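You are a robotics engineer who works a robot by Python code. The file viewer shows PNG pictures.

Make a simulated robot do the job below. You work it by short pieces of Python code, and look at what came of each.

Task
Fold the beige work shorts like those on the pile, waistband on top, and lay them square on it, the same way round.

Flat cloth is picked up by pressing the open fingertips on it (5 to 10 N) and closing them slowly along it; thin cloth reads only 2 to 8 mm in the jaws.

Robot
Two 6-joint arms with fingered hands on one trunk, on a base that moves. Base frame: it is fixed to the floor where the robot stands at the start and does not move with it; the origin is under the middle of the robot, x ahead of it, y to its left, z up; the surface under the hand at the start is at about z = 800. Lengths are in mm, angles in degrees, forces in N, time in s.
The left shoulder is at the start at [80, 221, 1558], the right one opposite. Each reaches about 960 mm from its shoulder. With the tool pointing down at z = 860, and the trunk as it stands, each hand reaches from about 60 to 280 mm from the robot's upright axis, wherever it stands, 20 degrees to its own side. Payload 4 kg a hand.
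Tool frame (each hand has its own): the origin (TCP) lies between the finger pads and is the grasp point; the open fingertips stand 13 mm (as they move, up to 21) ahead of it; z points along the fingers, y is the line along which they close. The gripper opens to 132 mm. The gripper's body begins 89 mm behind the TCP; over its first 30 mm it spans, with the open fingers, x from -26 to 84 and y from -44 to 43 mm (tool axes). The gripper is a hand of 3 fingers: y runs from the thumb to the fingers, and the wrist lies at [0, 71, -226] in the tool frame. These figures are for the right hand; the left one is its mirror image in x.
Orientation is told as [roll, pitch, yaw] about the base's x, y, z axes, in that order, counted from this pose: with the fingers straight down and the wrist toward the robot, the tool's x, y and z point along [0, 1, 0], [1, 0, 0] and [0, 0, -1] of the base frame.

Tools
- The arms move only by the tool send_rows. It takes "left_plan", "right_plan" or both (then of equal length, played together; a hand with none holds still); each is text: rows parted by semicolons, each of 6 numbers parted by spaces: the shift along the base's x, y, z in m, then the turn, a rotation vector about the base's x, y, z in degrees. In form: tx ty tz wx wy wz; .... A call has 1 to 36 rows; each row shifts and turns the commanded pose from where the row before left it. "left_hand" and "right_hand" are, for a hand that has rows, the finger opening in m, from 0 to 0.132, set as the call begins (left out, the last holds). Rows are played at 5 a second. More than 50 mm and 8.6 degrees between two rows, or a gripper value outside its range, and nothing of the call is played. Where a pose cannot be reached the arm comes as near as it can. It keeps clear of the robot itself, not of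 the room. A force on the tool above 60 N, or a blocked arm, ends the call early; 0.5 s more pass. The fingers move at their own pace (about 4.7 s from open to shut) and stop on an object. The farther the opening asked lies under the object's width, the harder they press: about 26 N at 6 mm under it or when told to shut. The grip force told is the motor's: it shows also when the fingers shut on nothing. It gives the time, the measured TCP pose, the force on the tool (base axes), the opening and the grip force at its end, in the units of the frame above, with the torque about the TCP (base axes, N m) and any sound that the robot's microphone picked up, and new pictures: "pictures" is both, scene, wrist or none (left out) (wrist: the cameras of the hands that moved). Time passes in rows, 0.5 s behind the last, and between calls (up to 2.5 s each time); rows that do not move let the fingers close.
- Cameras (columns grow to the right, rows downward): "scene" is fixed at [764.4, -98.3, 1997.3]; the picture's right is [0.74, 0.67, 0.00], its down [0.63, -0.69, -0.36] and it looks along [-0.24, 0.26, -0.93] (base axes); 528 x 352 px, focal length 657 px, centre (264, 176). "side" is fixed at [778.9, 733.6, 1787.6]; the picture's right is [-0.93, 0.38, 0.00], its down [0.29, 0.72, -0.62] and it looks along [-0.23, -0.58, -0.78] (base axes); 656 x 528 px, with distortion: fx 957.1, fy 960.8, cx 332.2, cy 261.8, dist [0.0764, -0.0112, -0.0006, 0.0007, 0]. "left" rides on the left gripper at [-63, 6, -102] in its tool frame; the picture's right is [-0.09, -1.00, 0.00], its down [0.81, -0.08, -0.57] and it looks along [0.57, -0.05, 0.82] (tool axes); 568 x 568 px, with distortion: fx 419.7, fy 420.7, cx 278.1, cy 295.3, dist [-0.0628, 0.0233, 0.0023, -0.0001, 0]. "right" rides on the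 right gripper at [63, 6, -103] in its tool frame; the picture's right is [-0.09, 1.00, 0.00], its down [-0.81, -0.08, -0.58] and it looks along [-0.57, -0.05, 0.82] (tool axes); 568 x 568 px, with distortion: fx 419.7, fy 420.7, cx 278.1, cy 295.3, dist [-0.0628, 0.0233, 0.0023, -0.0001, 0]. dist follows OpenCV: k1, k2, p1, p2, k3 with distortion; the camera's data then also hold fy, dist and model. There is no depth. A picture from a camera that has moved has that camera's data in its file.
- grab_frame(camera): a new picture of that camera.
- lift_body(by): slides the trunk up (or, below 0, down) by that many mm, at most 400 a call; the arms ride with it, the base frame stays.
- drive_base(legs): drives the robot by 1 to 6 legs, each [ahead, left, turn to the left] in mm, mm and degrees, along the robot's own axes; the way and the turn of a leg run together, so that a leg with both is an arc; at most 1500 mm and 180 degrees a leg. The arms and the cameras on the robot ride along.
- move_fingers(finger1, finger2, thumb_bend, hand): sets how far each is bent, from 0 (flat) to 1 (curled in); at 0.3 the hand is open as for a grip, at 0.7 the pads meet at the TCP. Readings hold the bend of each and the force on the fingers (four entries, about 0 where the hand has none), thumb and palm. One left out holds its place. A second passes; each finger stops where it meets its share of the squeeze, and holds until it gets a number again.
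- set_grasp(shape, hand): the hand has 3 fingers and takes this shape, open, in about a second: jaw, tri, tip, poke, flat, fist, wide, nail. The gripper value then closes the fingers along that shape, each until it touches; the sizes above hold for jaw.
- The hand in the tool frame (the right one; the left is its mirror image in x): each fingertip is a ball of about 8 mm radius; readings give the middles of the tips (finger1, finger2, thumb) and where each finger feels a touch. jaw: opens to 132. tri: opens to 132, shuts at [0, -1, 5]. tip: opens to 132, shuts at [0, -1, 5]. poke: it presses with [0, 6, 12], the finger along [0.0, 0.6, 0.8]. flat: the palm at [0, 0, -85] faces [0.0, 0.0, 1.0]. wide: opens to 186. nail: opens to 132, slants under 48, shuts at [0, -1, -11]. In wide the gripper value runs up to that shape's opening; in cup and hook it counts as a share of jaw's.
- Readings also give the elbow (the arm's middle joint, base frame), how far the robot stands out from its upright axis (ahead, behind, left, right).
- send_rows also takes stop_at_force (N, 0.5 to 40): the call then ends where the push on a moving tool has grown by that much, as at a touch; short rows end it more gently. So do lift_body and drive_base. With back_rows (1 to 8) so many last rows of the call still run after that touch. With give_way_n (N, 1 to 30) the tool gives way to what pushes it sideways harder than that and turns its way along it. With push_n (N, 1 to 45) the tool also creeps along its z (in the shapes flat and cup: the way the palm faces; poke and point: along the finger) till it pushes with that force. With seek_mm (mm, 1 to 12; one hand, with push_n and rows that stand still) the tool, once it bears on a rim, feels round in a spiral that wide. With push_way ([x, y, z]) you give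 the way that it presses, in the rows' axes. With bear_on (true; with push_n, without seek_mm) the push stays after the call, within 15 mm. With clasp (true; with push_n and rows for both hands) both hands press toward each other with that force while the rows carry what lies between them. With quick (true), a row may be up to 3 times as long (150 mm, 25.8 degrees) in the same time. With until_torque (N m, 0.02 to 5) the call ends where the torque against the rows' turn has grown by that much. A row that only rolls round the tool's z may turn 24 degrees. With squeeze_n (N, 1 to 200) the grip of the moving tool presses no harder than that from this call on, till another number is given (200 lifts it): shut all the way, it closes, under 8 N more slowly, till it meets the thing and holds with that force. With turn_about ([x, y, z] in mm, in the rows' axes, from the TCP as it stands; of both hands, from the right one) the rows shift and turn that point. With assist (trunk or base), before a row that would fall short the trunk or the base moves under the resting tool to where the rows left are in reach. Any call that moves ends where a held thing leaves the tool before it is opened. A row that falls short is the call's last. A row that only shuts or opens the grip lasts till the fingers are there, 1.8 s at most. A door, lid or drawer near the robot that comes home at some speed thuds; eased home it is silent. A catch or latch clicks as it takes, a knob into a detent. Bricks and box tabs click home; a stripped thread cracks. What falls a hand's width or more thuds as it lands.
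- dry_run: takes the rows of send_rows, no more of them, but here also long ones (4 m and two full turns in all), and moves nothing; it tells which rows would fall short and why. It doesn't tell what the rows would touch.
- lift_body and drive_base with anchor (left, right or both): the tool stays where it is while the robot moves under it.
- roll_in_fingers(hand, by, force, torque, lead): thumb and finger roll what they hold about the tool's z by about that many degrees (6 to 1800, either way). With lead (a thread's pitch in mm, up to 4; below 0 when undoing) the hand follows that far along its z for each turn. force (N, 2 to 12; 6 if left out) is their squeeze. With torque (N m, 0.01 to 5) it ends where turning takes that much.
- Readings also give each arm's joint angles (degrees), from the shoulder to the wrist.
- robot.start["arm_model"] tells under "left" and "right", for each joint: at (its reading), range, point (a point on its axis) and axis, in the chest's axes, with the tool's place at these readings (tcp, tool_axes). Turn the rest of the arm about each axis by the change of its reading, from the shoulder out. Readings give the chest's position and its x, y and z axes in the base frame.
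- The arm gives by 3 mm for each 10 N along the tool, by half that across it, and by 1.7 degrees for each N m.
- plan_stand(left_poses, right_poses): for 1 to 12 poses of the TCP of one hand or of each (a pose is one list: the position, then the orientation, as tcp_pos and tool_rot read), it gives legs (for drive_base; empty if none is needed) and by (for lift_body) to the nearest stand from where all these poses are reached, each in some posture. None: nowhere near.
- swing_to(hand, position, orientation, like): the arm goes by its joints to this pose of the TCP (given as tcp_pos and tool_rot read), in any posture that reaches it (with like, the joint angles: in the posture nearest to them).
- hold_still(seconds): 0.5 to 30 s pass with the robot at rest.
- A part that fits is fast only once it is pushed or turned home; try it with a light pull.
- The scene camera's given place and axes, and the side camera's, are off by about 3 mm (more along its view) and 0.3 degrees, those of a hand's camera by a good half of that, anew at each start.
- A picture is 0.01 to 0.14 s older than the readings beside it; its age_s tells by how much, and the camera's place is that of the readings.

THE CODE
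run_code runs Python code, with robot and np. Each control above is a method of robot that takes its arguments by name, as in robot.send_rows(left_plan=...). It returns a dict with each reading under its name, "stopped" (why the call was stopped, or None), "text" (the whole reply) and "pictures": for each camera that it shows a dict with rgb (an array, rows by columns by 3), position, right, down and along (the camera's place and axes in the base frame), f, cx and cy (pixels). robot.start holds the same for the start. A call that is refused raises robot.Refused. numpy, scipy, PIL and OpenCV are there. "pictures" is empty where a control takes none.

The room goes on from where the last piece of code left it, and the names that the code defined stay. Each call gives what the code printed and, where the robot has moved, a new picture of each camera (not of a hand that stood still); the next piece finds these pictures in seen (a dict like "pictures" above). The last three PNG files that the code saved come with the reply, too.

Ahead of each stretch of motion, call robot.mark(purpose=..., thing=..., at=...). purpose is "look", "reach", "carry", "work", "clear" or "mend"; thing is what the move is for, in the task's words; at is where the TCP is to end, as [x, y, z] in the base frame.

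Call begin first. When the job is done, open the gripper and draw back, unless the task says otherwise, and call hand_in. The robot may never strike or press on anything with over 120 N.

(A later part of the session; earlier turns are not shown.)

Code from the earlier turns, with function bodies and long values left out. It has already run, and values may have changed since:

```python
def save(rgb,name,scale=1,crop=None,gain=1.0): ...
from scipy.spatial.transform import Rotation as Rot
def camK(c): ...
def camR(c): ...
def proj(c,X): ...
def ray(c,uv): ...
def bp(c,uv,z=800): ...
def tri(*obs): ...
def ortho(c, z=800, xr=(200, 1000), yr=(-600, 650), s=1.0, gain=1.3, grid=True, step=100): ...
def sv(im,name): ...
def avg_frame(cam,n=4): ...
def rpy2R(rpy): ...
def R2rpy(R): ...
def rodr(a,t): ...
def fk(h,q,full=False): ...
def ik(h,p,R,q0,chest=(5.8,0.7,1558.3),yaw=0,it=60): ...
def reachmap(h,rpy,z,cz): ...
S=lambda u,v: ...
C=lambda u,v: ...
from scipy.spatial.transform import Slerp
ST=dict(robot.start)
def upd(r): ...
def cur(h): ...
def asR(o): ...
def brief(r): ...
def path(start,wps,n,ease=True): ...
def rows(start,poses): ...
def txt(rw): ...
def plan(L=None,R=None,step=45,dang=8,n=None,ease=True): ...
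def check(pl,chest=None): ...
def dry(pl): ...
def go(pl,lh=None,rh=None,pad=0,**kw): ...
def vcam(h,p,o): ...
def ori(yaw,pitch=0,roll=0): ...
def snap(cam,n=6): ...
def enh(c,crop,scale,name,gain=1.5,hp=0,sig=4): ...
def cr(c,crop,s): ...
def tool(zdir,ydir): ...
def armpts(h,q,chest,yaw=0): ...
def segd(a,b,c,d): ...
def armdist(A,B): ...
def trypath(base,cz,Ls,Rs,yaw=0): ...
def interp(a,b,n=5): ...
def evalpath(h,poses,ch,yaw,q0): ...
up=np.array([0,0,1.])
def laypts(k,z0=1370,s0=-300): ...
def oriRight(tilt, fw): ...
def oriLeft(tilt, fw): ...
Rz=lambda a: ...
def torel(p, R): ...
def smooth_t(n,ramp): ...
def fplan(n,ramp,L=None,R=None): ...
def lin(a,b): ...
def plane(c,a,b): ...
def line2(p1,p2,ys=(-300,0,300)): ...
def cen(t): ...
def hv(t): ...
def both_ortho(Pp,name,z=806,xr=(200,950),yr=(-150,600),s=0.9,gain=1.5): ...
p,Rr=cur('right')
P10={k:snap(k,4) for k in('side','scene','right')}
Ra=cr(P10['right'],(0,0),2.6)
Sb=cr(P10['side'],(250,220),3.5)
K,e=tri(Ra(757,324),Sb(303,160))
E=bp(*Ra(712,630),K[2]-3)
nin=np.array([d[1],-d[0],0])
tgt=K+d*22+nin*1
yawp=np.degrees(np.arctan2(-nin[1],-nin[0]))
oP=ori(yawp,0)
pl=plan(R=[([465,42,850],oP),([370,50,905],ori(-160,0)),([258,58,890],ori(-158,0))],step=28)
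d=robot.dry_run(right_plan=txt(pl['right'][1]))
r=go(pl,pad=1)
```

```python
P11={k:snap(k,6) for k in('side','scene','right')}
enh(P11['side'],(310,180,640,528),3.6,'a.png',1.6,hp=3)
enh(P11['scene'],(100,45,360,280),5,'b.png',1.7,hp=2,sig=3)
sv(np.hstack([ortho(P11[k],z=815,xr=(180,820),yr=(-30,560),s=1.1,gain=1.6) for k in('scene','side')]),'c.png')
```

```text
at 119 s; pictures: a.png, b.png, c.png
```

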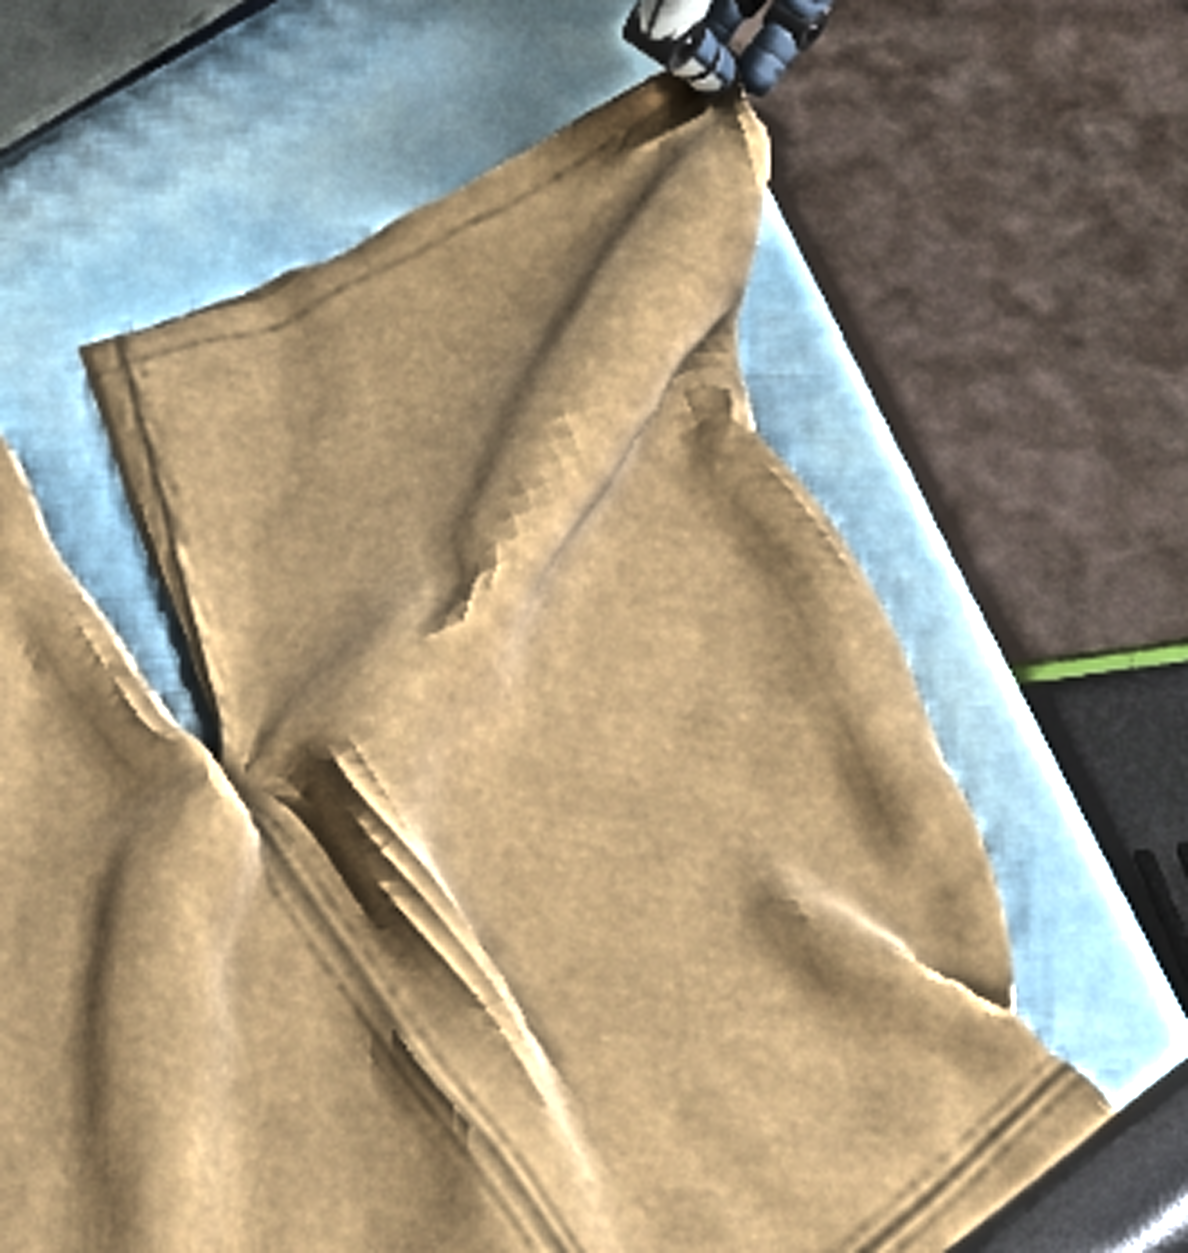

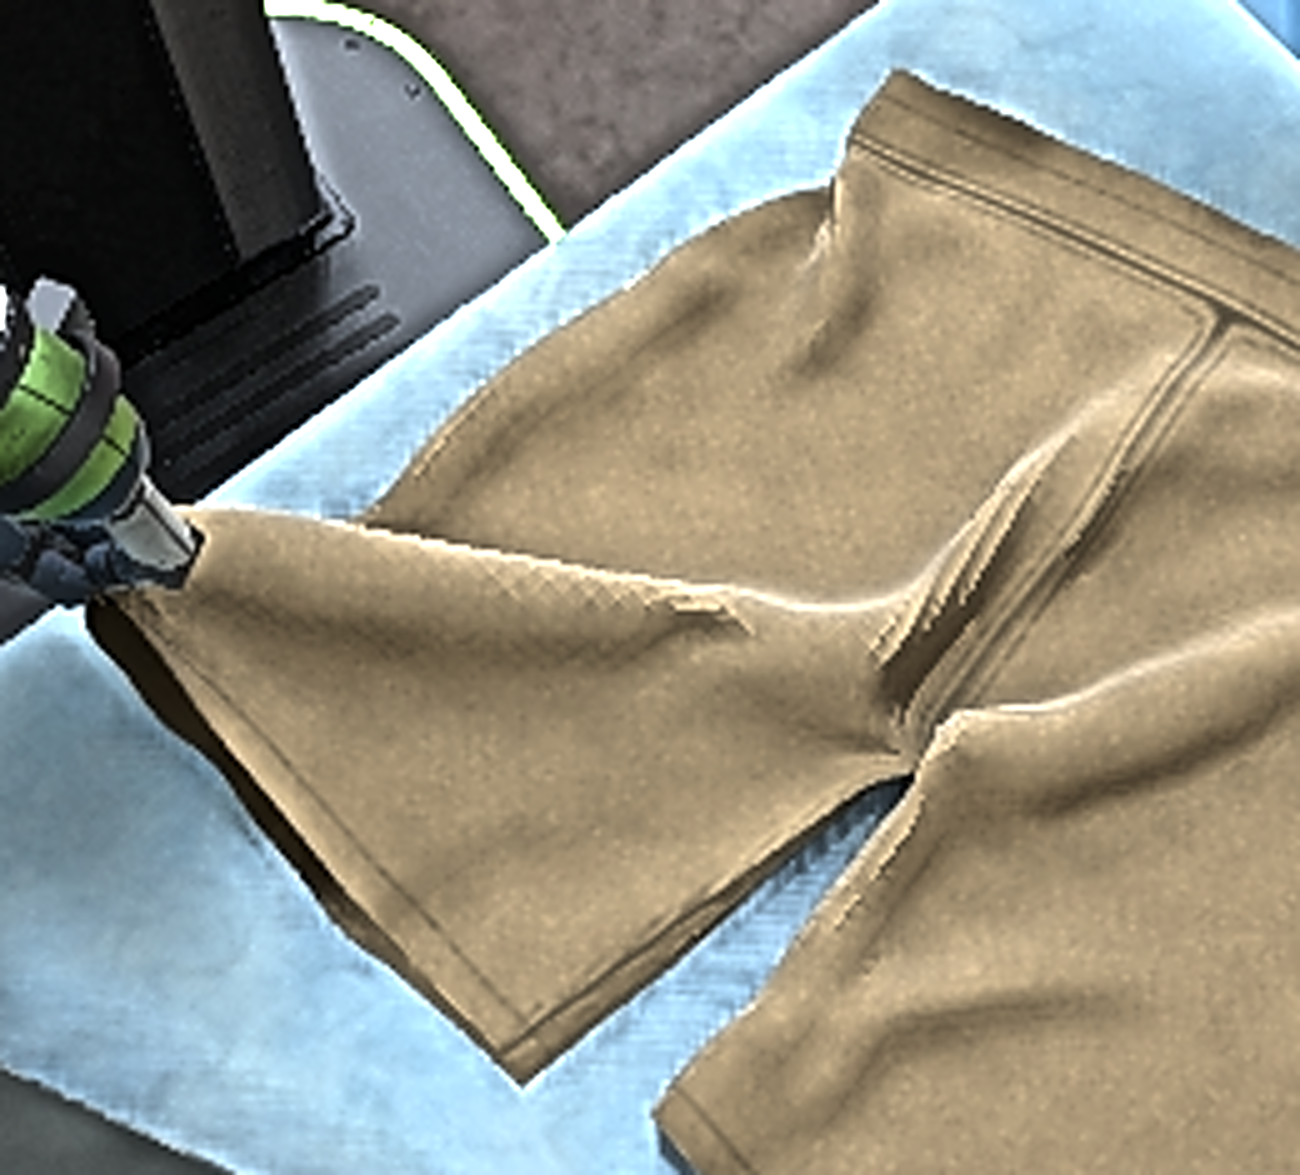

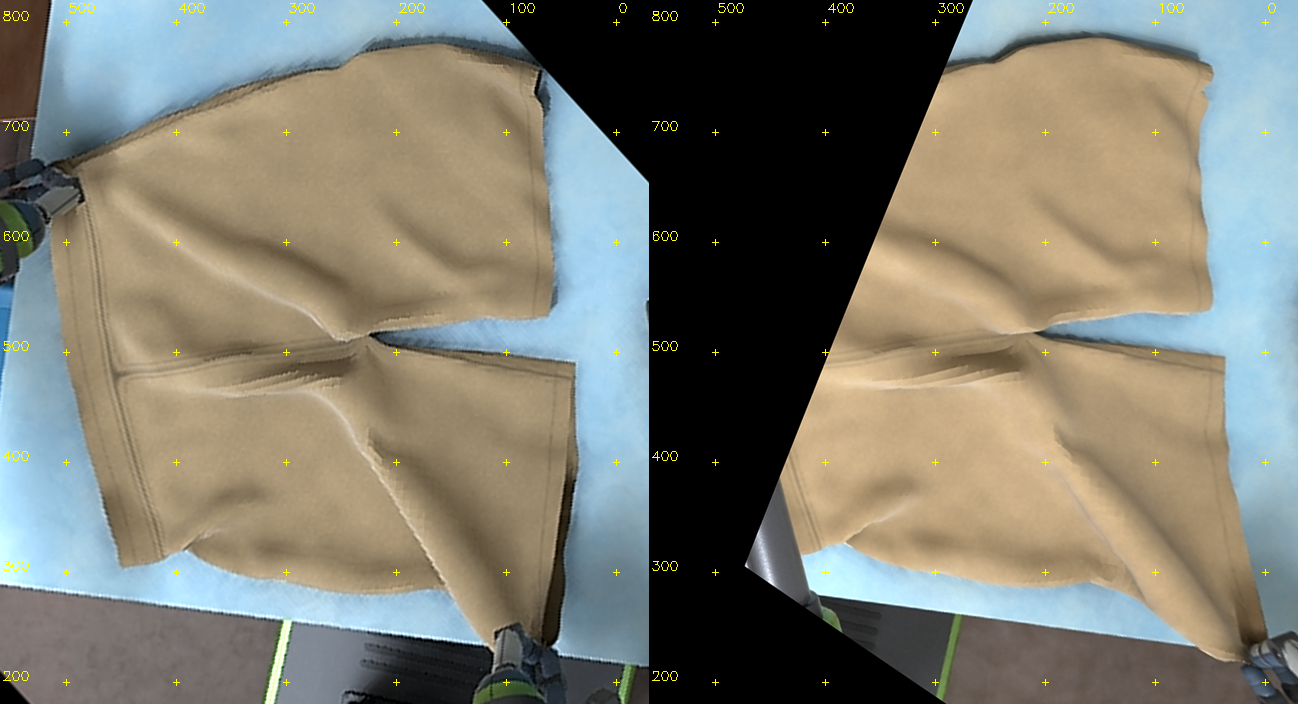

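```python
pl=plan(R=[([285,25,965],ori(-155,0))],step=25); check(pl)
r=go(pl,pad=1); print(r['right_fingertips'])
P11={k:snap(k,3) for k in('side','scene')}
enh(P11['side'],(310,130,640,528),3.2,'a.png',1.6,hp=3)
enh(P11['scene'],(100,45,360,280),5,'b.png',1.7,hp=2,sig=3)
```

```text
right rows 4 worst 0.0 at 0 q_end [ -5.5 -20.2   0.  128.4  21.1 -74.2 148. ]
time=120.5; stopped=None; left_tcp_pos=[665.0, 505.0, 826.2]; left_tool_rot=[-19.0, 0.3, 97.2]; left_ft_force=[-2.2, -1.6, 1.8]; left_gripper_width=0.4; left_finger_force=25.7; left_joint angles=[24.9, 24.2, 0.0, 52.4, 45.4, -69.2, 63.9]; right_tcp_pos=[284.7, 24.7, 964.6]; right_tool_rot=[0.0, -0.1, -154.7]; right_ft_force=[0.6, 1.3, -1.1]; right_gripper_width=0.0; right_finger_force=25.8; right_joint angles=[-4.7, -21.2, 0.0, 129.4, 21.4, -74.2, 147.3]; chest position=[-42.5, 259.8, 1483.5]; robot x, y, heading=[-47.3, 261.4, -12.9]
[[12.2, 0.3, 3.6], [-11.5, 4.0, 5.0], [-0.2, -8.2, 3.0]]
at 121 s; pictures: scene, right, side, a.png, b.png
```

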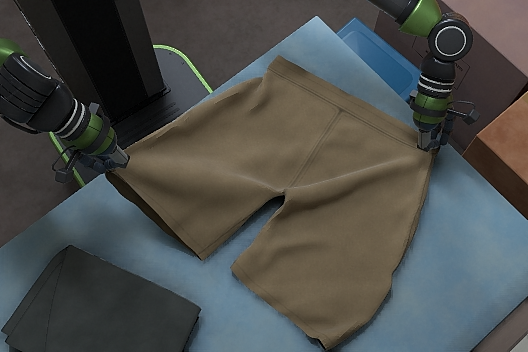

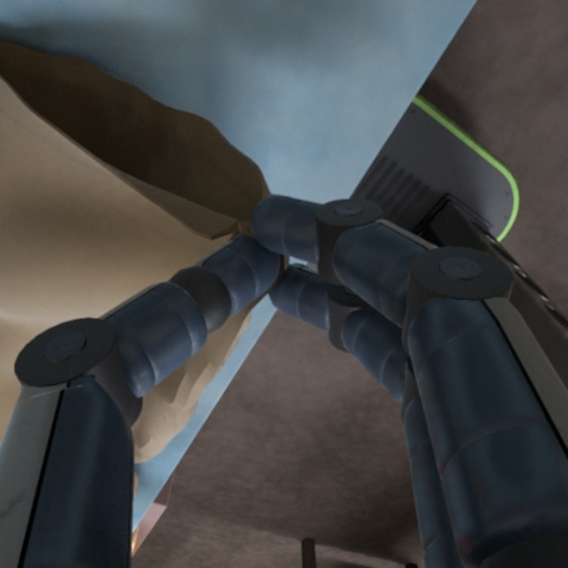

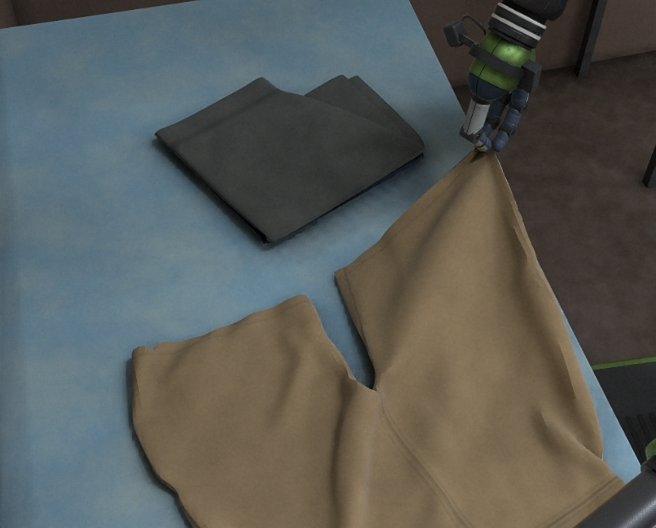

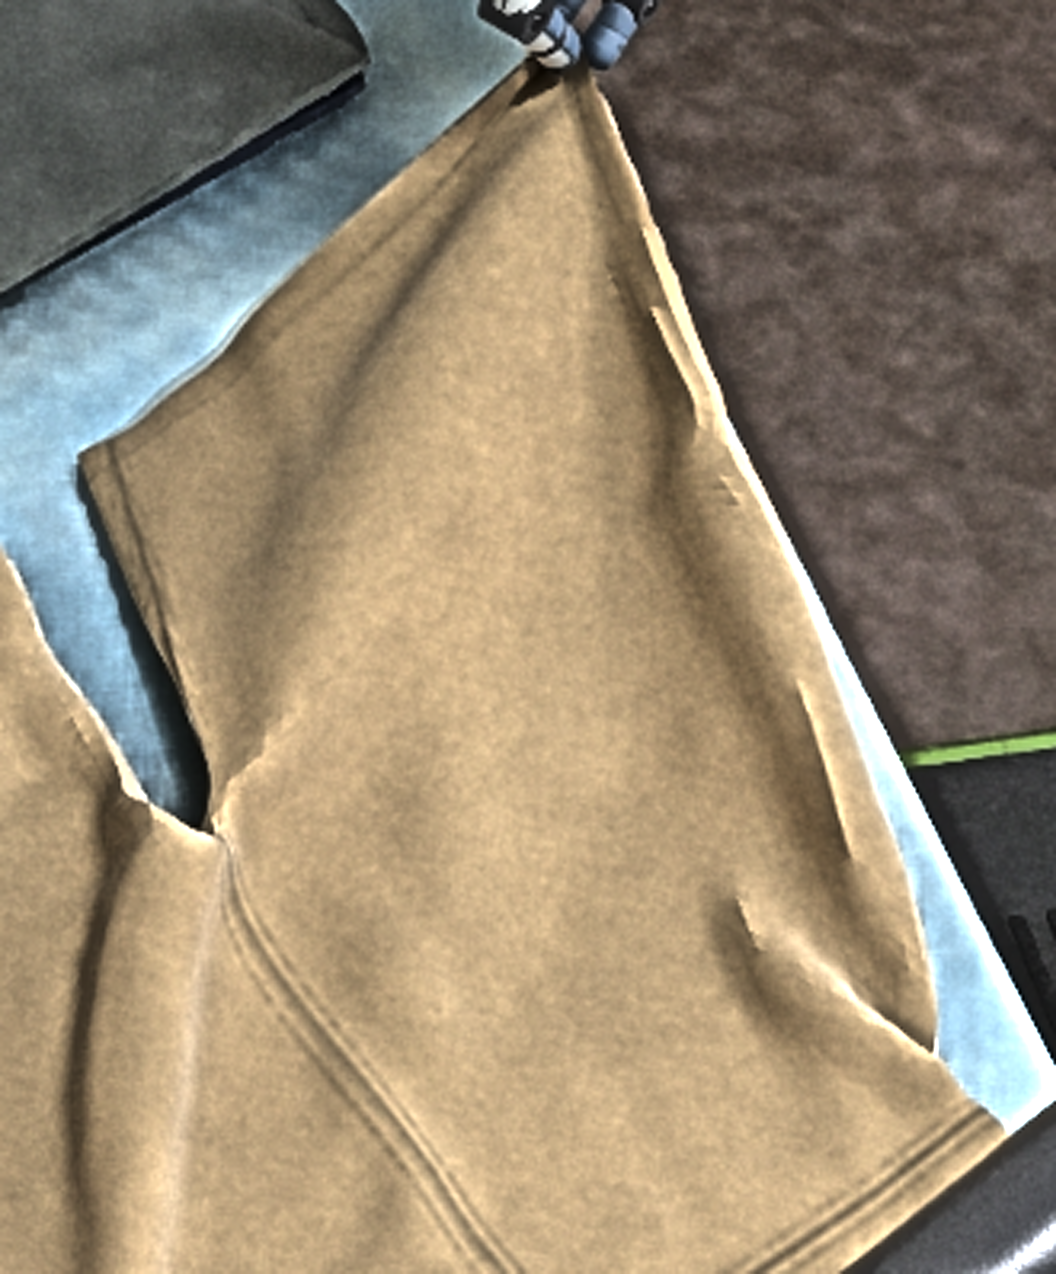

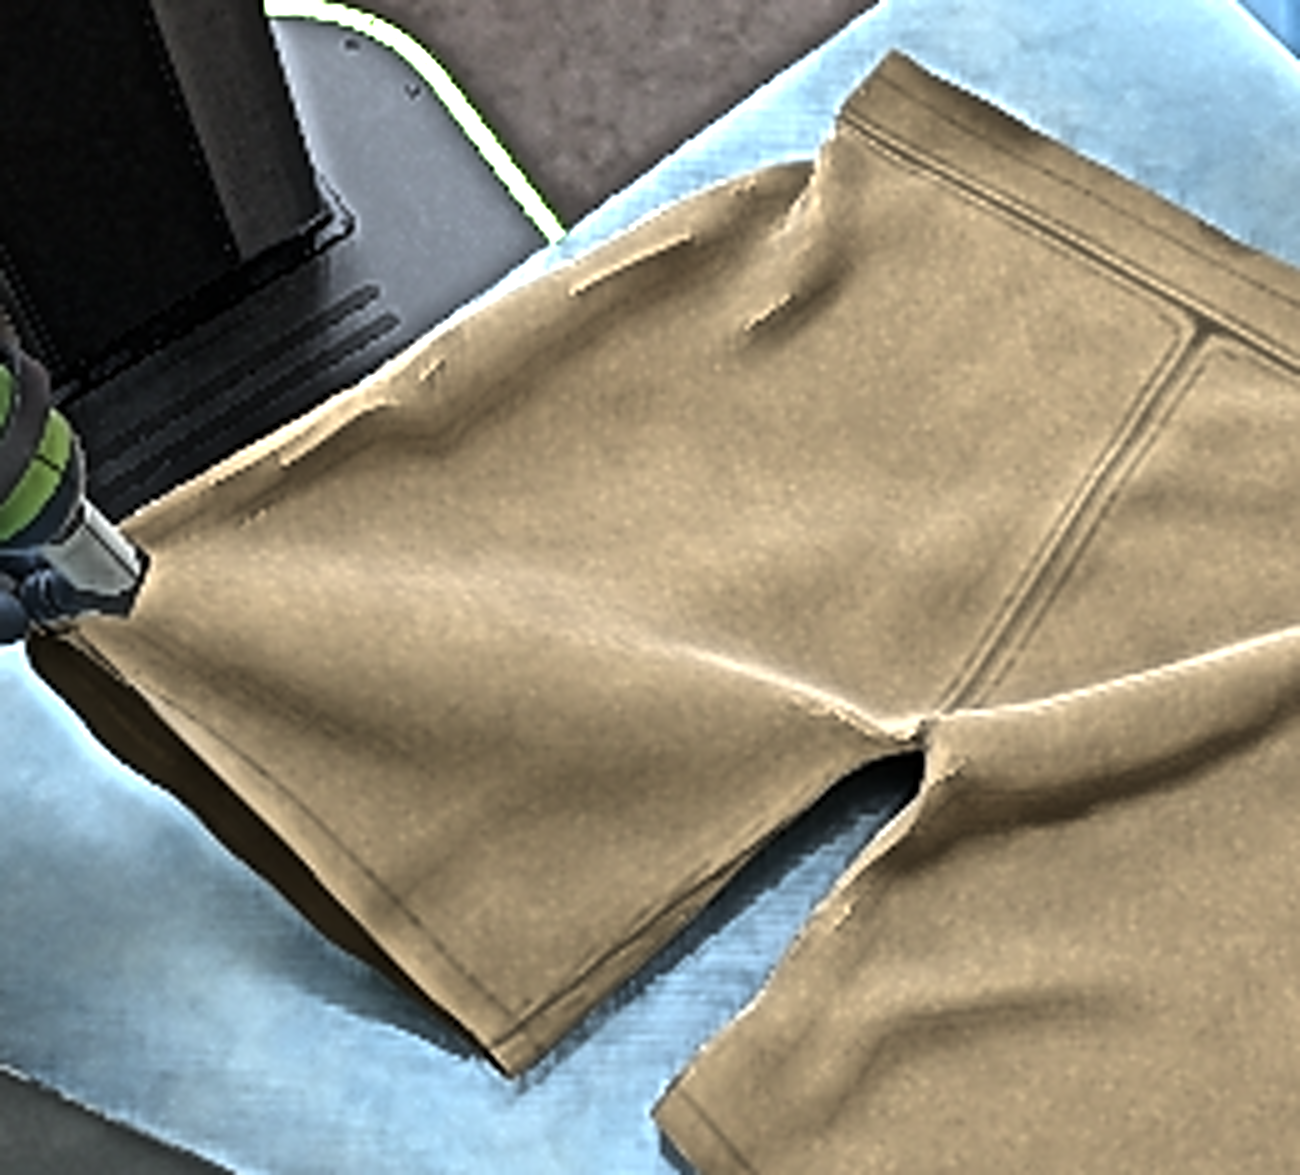

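```python
pl=plan(R=[([268,8,900],ori(-158,0)),([260,2,824],ori(-160,0))],step=25); check(pl)
r=go(pl,pad=1); print(r['right_fingertips'])
P11={k:snap(k,3) for k in('side','scene')}
sv(np.hstack([ortho(P11[k],z=815,xr=(180,820),yr=(-60,560),s=1.05,gain=1.6) for k in('scene','side')]),'c.png')
```

```text
right rows 8 worst 0.2 at 7 q_end [ -0.  -23.9   0.  107.4  26.5 -51.7 136.3]
time=123.1; stopped=None; left_tcp_pos=[665.1, 504.9, 826.3]; left_tool_rot=[-19.0, 0.3, 97.2]; left_ft_force=[-2.5, -1.7, 2.0]; left_gripper_width=0.4; left_finger_force=25.9; left_joint angles=[24.9, 24.2, 0.0, 52.3, 45.4, -69.1, 63.9]; right_tcp_pos=[259.6, 2.0, 824.4]; right_tool_rot=[0.0, -0.3, -159.9]; right_ft_force=[0.3, 0.7, 0.8]; right_gripper_width=0.0; right_finger_force=26.2; right_joint angles=[0.6, -24.6, 0.0, 108.2, 26.5, -51.9, 136.1]; chest position=[-42.8, 259.7, 1483.5]; robot x, y, heading=[-47.3, 261.4, -12.9]
[[12.2, 0.3, 3.6], [-11.4, 2.6, 5.4], [-0.2, -8.2, 3.0]]
at 123 s; pictures: scene, right, side, c.png
```

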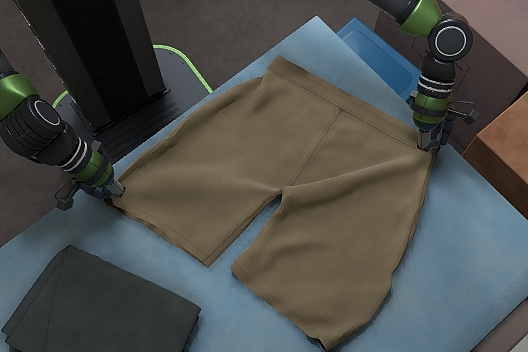

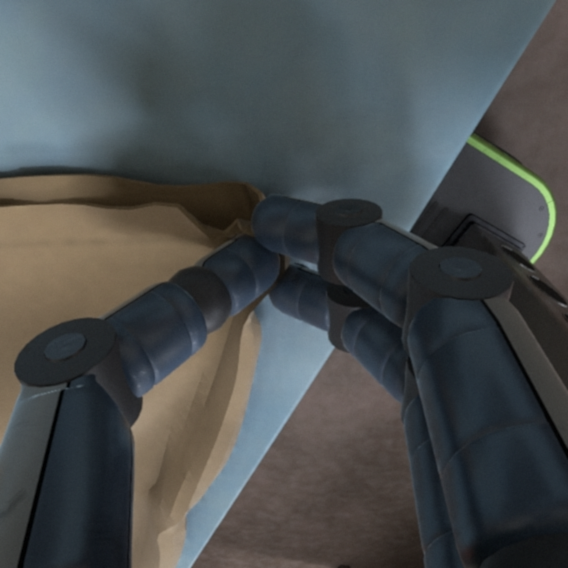

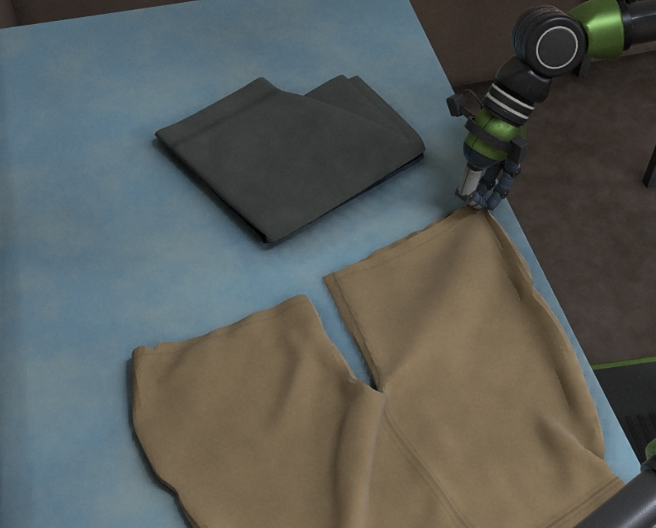

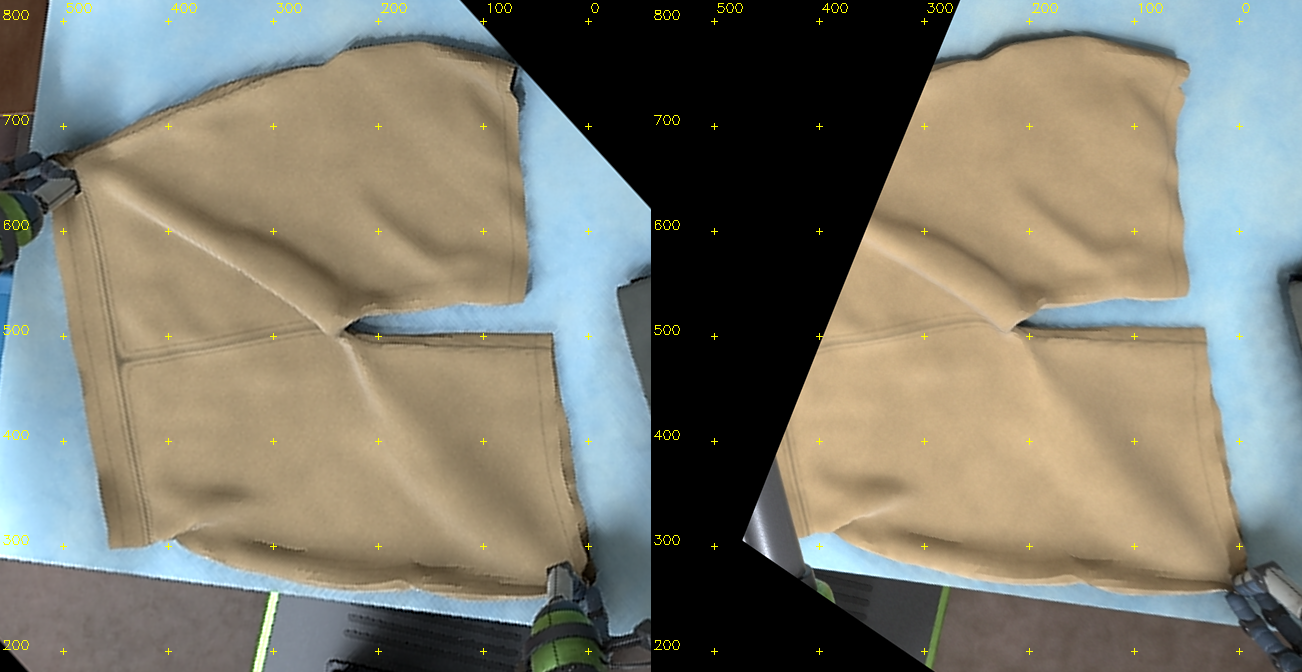

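```python
def arc(a,b,hgt):
    a=np.array(a,float); b=np.array(b,float)
    return lambda t:(a+b)/2+(a-b)/2*np.cos(np.pi*t)+up*hgt*np.sin(np.pi*t)
aL=arc([665,505,826],[303,455,835],165); aR=arc([750,88,818],[309,42,835],205)
T=np.linspace(0,1,9)
for b,yaw,cz in [((0,230),10,1483),((25,215),10,1483),((40,200),8,1483),((0,230),10,1430),((20,230),5,1430)]:
    ch=(b[0]+4,b[1],cz)
    wl,ml,AL,ql=evalpath('left',[(aL(t),cur('left')[1]) for t in T],ch,yaw,ST['left_joint angles'])
    wr,mr,AR,qr=evalpath('right',[(aR(t),ori(-158,-4)) for t in T],ch,yaw,ST['right_joint angles'])
    print(b,yaw,cz,round(wl,1),round(ml),round(wr,1),round(mr),round(min(armdist(a,c) for a,c in zip(AL,AR))),ql[0],qr[0],qr[4],qr[-1])
```

```text
(0, 230) 10 1483 0.2 14 0.4 10 375 [  1.1  36.   31.5  48.3 -62.5  57.8] [  6.2  36.1  31.5  25.3 -27.5 142.9] [  7.7  -2.8 123.8  12.6 -79.2 162.1] [ 14.9 -40.1 116.6  27.7 -39.2 136.7]
(25, 215) 10 1483 0.3 16 0.4 7 383 [  3.3  29.3  43.4  46.5 -67.4  60.4] [  4.4  28.6  44.5  19.4 -32.  150.3] [  4.7  -6.4 127.6  10.5 -78.8 164.7] [  6.3 -43.8 117.8  21.  -33.4 147.8]
(40, 200) 8 1483 0.2 14 0.3 1 388 [  7.6  24.8  50.8  45.6 -71.1  61. ] [  0.3  27.2  46.8  16.5 -32.3 154.5] [ -1.   -7.2 128.4   8.  -78.3 167.9] [ -9.1 -44.4 117.9   4.6 -30.1 171.4]
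(0, 230) 10 1430 0.2 12 0.4 2 372 [  1.1  30.   51.5  44.1 -72.2  68.7] [  6.2  30.   51.5  17.6 -40.6 152. ] [  7.7   1.6 129.1  12.3 -88.7 164.2] [ 14.9 -42.4 126.6  24.1 -46.1 141.7]
(20, 230) 5 1430 0.2 10 0.4 2 366 [  7.4  22.1  64.2  43.3 -76.5  71.1] [  0.3  29.8  51.9  16.7 -40.4 153.5] [  1.1   1.4 129.3  11.3 -88.4 165.4] [  5.3 -42.8 126.7  20.4 -44.1 147.6]
at 123 s; pictures: none, as the robot has not moved
```

```python
robot.mark(purpose='clear',thing='outer hem corner of the near leg',at=[330,-10,910])
p,Rr=cur('right')
r=upd(robot.send_rows(right_plan=txt(np.zeros((3,6))),right_hand=0.042))
pl=plan(R=[(p+[2,0,35],Rr),([330,-15,915],ori(-170,0))],step=35); check(pl); r=go(pl)
robot.mark(purpose='reach',thing='outer hem corner of the far leg',at=[752,88,820])
r=upd(robot.drive_base(legs=[[58,-38,23]],anchor='left')); brief(r)
```

```text
right rows 5 worst 0.0 at 2 q_end [ -2.1 -14.6   0.  115.6  14.8 -63.9 157. ]
time=126.2; stopped=None; left_tcp_pos=[664.7, 505.0, 826.5]; left_tool_rot=[-19.0, 0.3, 97.3]; left_ft_force=[-2.2, -1.6, 1.8]; left_gripper_width=0.4; left_finger_force=26.0; left_joint angles=[24.9, 24.2, 0.0, 52.4, 45.4, -69.2, 63.9]; right_tcp_pos=[329.8, -15.0, 915.2]; right_tool_rot=[0.1, 0.2, -170.1]; right_ft_force=[-0.4, 0.3, 0.3]; right_gripper_width=42.9; right_finger_force=0.1; right_joint angles=[-1.5, -15.7, 0.0, 116.8, 14.8, -63.6, 156.9]; chest position=[-42.9, 259.6, 1483.5]; robot x, y, heading=[-47.3, 261.4, -12.9]
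time=130.1; stopped=None; left_tcp_pos=[663.6, 510.1, 826.0]; left_tool_rot=[-18.9, 0.2, 97.8]; left_ft_force=[-1.8, -1.8, 1.5]; left_gripper_width=0.4; left_finger_force=25.6; left_joint angles=[1.6, 32.2, 0.0, 38.9, 46.9, -65.3, 60.0]; right_tcp_pos=[465.2, 117.6, 915.1]; right_tool_rot=[0.1, 0.2, -146.6]; right_ft_force=[-0.4, -0.7, 0.2]; right_gripper_width=42.9; right_finger_force=0.1; right_joint angles=[-1.5, -15.8, 0.0, 117.0, 14.8, -63.5, 156.8]; chest position=[14.8, 221.1, 1483.5]; robot x, y, heading=[9.4, 221.1, 10.6]
at 130 s; pictures: scene, right, left, side
```

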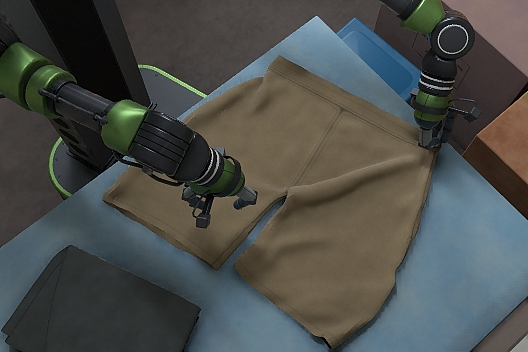

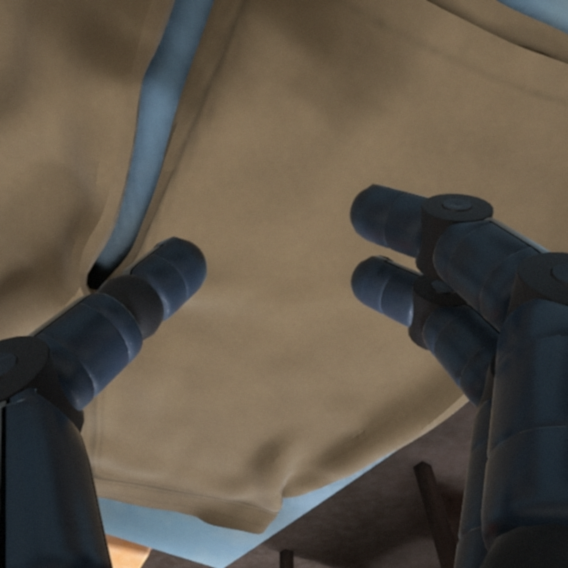

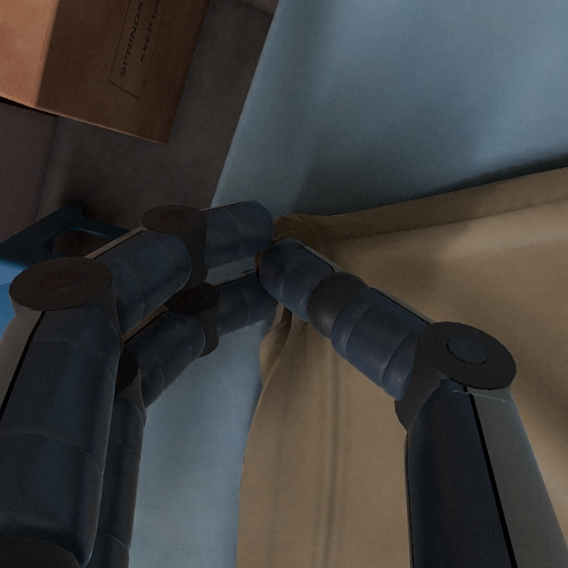

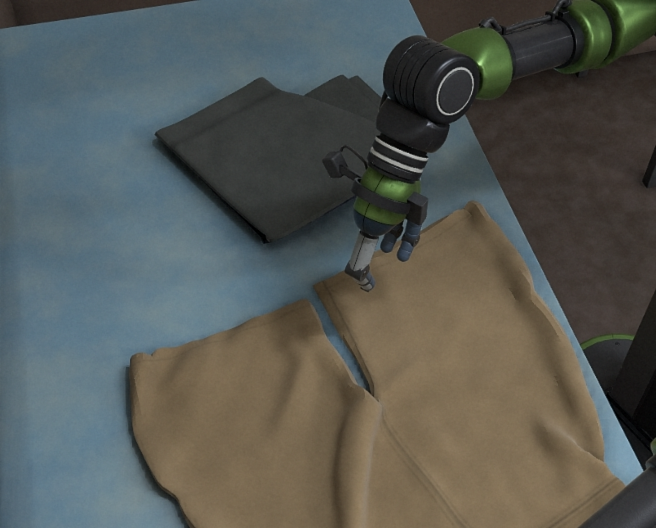

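```python
oF=ori(-163,-3)
pl=plan(R=[([640,85,915],ori(-155,0)),([760,80,888],oF)],step=45); check(pl); r=go(pl)
P12={k:snap(k,4) for k in('side','scene','right')}
enh(P12['right'],(100,40,460,460),3,'a.png',2.0,hp=2)
sv(np.hstack([ortho(P12[k],z=815,xr=(180,820),yr=(-60,560),s=1.05,gain=1.6) for k in('scene','side')]),'c.png')
```

```text
right rows 9 worst 0.1 at 7 q_end [  6.   29.1   0.   56.   11.4 -43.6 161.7]
time=132.5; stopped=None; left_tcp_pos=[663.6, 510.1, 825.6]; left_tool_rot=[-18.9, 0.2, 97.8]; left_ft_force=[-2.0, -1.7, 1.7]; left_gripper_width=0.4; left_finger_force=26.4; left_joint angles=[1.7, 31.9, 0.0, 39.7, 46.9, -65.5, 60.2]; right_tcp_pos=[759.8, 79.9, 887.6]; right_tool_rot=[1.0, 2.9, -163.0]; right_ft_force=[-0.5, -0.9, -0.4]; right_gripper_width=42.9; right_finger_force=0.0; right_joint angles=[6.7, 27.6, 0.0, 59.2, 11.3, -44.9, 161.8]; chest position=[16.3, 221.5, 1483.5]; robot x, y, heading=[9.4, 221.1, 10.6]
at 133 s; pictures: scene, right, side, a.png, c.png
```

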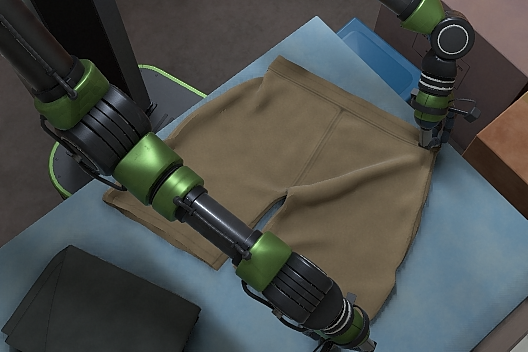

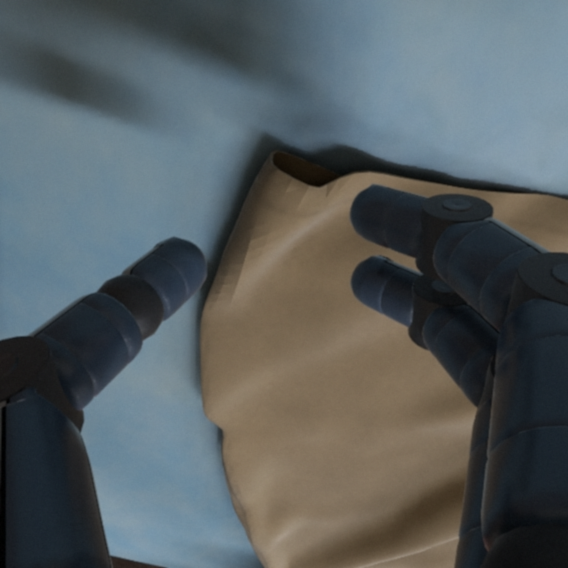

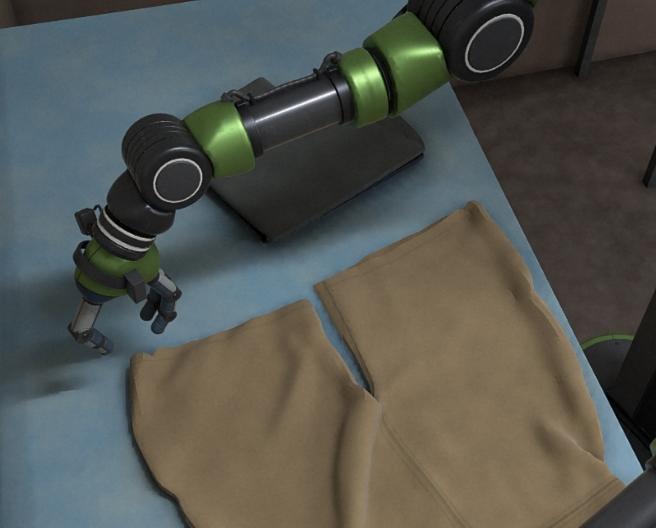

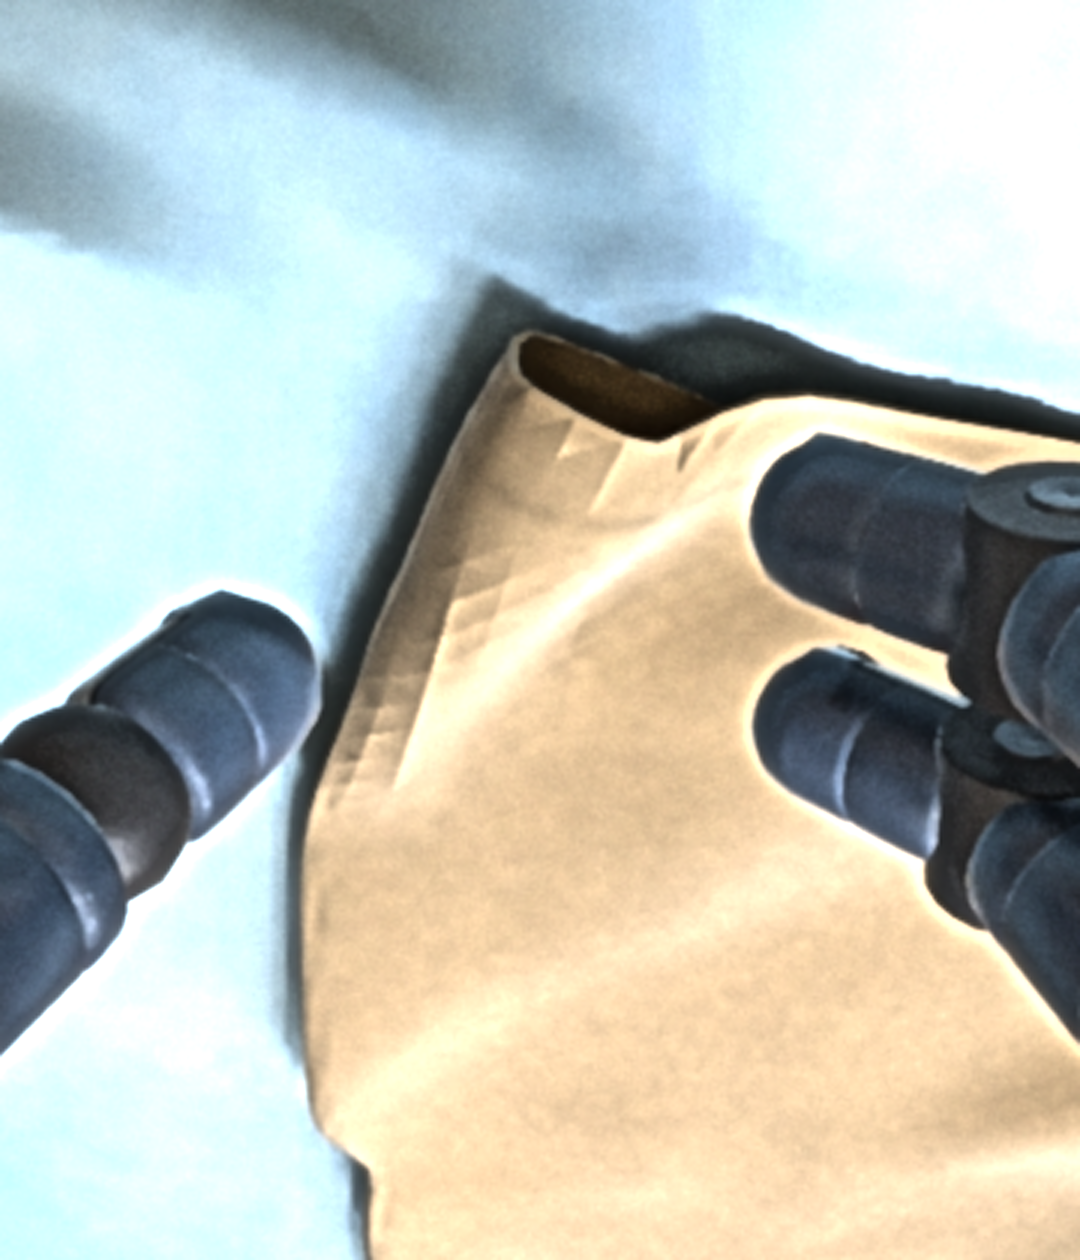

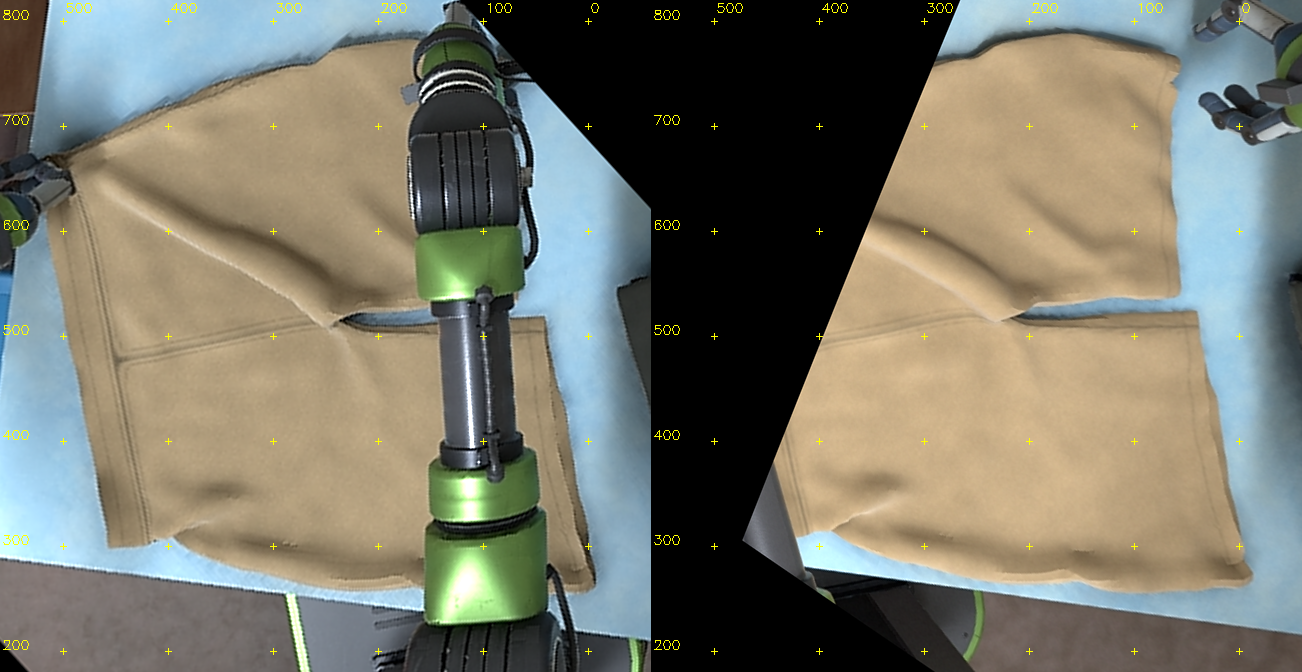

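```python
Ra=cr(P12['right'],(100,40),3)
K,e=tri(Ra(520,335),(P12['side'],(133,355))); print(K,e)
E=bp(*Ra(320,800),K[2]-6); print(E)
d=E-K; d[2]=0; d/=np.linalg.norm(d); nin=np.array([-d[1],d[0],0]); print(d*100,nin*100)
tgt=K+d*30+nin*8; print(tgt)
oF=ori(-168,0)
pl=plan(R=[([tgt[0],tgt[1],836],oF)],step=25); check(pl); r=go(pl,rh=0.052)
pl=plan(R=[([tgt[0],tgt[1],812],oF)],step=4,ease=False); check(pl); r=go(pl,stop_at_force=5); print(r['right_fingertips'],r['right_finger forces'],r.get('right_touch'))
```

```text
[765.2  65.1 826.4] [7.065199105587282, 2.3840555247197766]
[785.9 150.3 820.4]
[23.6 97.2  0. ] [-97.2  23.6   0. ]
[764.5  96.1 826.4]
right rows 3 worst 0.2 at 2 q_end [  4.   37.4   0.   33.2   6.8 -31.1 169.8]
time=134.4; stopped=None; left_tcp_pos=[663.9, 510.2, 825.6]; left_tool_rot=[-18.9, 0.2, 97.8]; left_ft_force=[-2.1, -1.9, 1.7]; left_gripper_width=0.4; left_finger_force=26.4; left_joint angles=[1.7, 31.9, 0.0, 39.7, 46.9, -65.5, 60.2]; right_tcp_pos=[764.8, 96.5, 836.0]; right_tool_rot=[0.0, 0.0, -167.9]; right_ft_force=[-0.6, -0.1, 0.2]; right_gripper_width=52.1; right_finger_force=0.1; right_joint angles=[4.5, 35.2, 0.0, 38.0, 6.7, -33.4, 170.0]; chest position=[16.6, 221.6, 1483.5]; robot x, y, heading=[9.4, 221.1, 10.6]
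right rows 7 worst 2.5 at 6 q_end [  4.   45.9   0.   12.1  11.2 -18.5 165.1]
time=136.6; stopped=stopped in row 7 (right hand): the force on the tool changed by as much as was asked; the commanded pose now lies on the row's line, as far along as the tool got; left_tcp_pos=[664.1, 510.2, 825.4]; left_tool_rot=[-18.9, 0.2, 97.8]; left_ft_force=[-1.9, -1.6, 1.6]; left_gripper_width=0.4; left_finger_force=26.1; left_joint angles=[1.7, 31.9, 0.0, 39.6, 46.9, -65.5, 60.2]; right_tcp_pos=[766.5, 95.6, 816.5]; right_tool_rot=[0.0, -0.2, -168.0]; right_ft_force=[-0.8, 1.1, 1.9]; right_gripper_width=52.4; right_finger_force=0.1; right_joint angles=[4.7, 40.0, 0.0, 25.6, 8.6, -26.0, 167.8]; chest position=[16.8, 221.6, 1483.4]; robot x, y, heading=[9.4, 221.2, 10.6]
[[11.9, 34.8, 4.6], [-11.6, 33.6, 5.1], [-0.3, -34.4, 4.9]] [0.1, 0.0, 0.0, 0.0, 0.0, 0.0] None
at 137 s; pictures: scene, right, side
```

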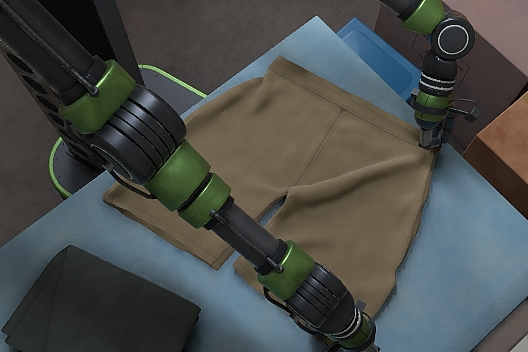

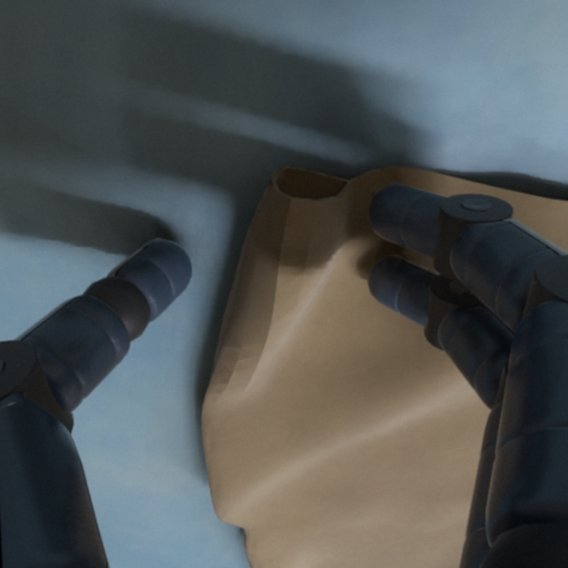

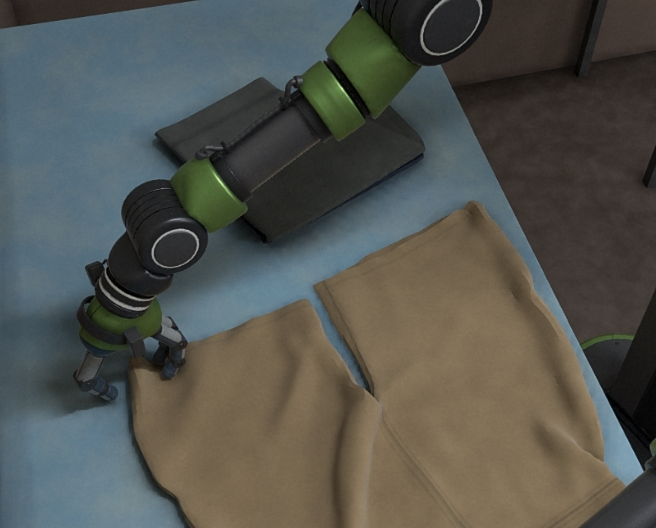

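```python
r=upd(robot.send_rows(right_plan=txt(np.zeros((10,6))),right_hand=0.0,push_n=5)); brief(r); print(r['right_fingertips'])
L0,R0_=cur('left'),cur('right')
aL=arc(L0[0],[304,456,842],160); aR=arc(R0_[0],[300,32,846],200)
oL_=L0[1]; sl_=Slerp([0,1],Rot.from_matrix(np.array([oL_,oriLeft(0,22)])))
pl=fplan(26,5,L=lambda t:(aL(t),sl_(min(t,1)).as_matrix()),R=lambda t:(aR(t),ori(-168+12*np.sin(np.pi*t)+3*t,0)))
check(pl); dry(pl)
```

```text
time=141.2; stopped=None; left_tcp_pos=[663.7, 510.2, 825.7]; left_tool_rot=[-18.9, 0.2, 97.8]; left_ft_force=[-1.6, -1.9, 1.8]; left_gripper_width=0.4; left_finger_force=26.2; left_joint angles=[1.6, 32.0, 0.0, 39.5, 46.9, -65.4, 60.2]; right_tcp_pos=[766.2, 96.3, 816.9]; right_tool_rot=[0.1, 0.0, -167.9]; right_ft_force=[-0.6, -0.9, 4.9]; right_gripper_width=0.0; right_finger_force=26.2; right_joint angles=[4.6, 39.9, 0.0, 25.7, 8.5, -25.8, 167.9]; chest position=[15.8, 221.7, 1483.5]; robot x, y, heading=[9.4, 221.1, 10.6]
[[12.0, 7.3, 5.9], [-11.8, 3.9, 6.1], [-0.9, -6.8, 3.4]]
left max step 27.2 0.1
right max step 35.2 1.8
left rows 26 worst 0.3 at 23 q_end [ 11.2 -30.7   0.  111.6  45.4 -76.9  58.4]
right rows 26 worst 0.5 at 0 q_end [ 12.7 -42.4   0.  120.1  17.  -40.5 153.4]
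right hand would fall short: row 19, 20, 21, 22, 23, 24 (row 19: the arm would meet the robot's body; short by 30.0 mm and 1.0 degrees; no clear posture reaches the last pose from here; it does with the base 100.0 mm ahead and 0.0 to the left; it does with the tool turned by [-8.0, -13.0, 0.0] degrees about the base axes; with assist the robot looks for a place from which the rows are in reach)
left fingertips at the last pose, as now bent (base frame): [[315.0, 466.0, 843.0], [294.0, 459.0, 834.0], [305.0, 452.0, 840.0]]
right fingertips at the last pose, as now bent (base frame): [[294.0, 17.0, 839.0], [290.0, 41.0, 839.0], [305.0, 33.0, 841.0]]
at 141 s; pictures: scene, right, side
```

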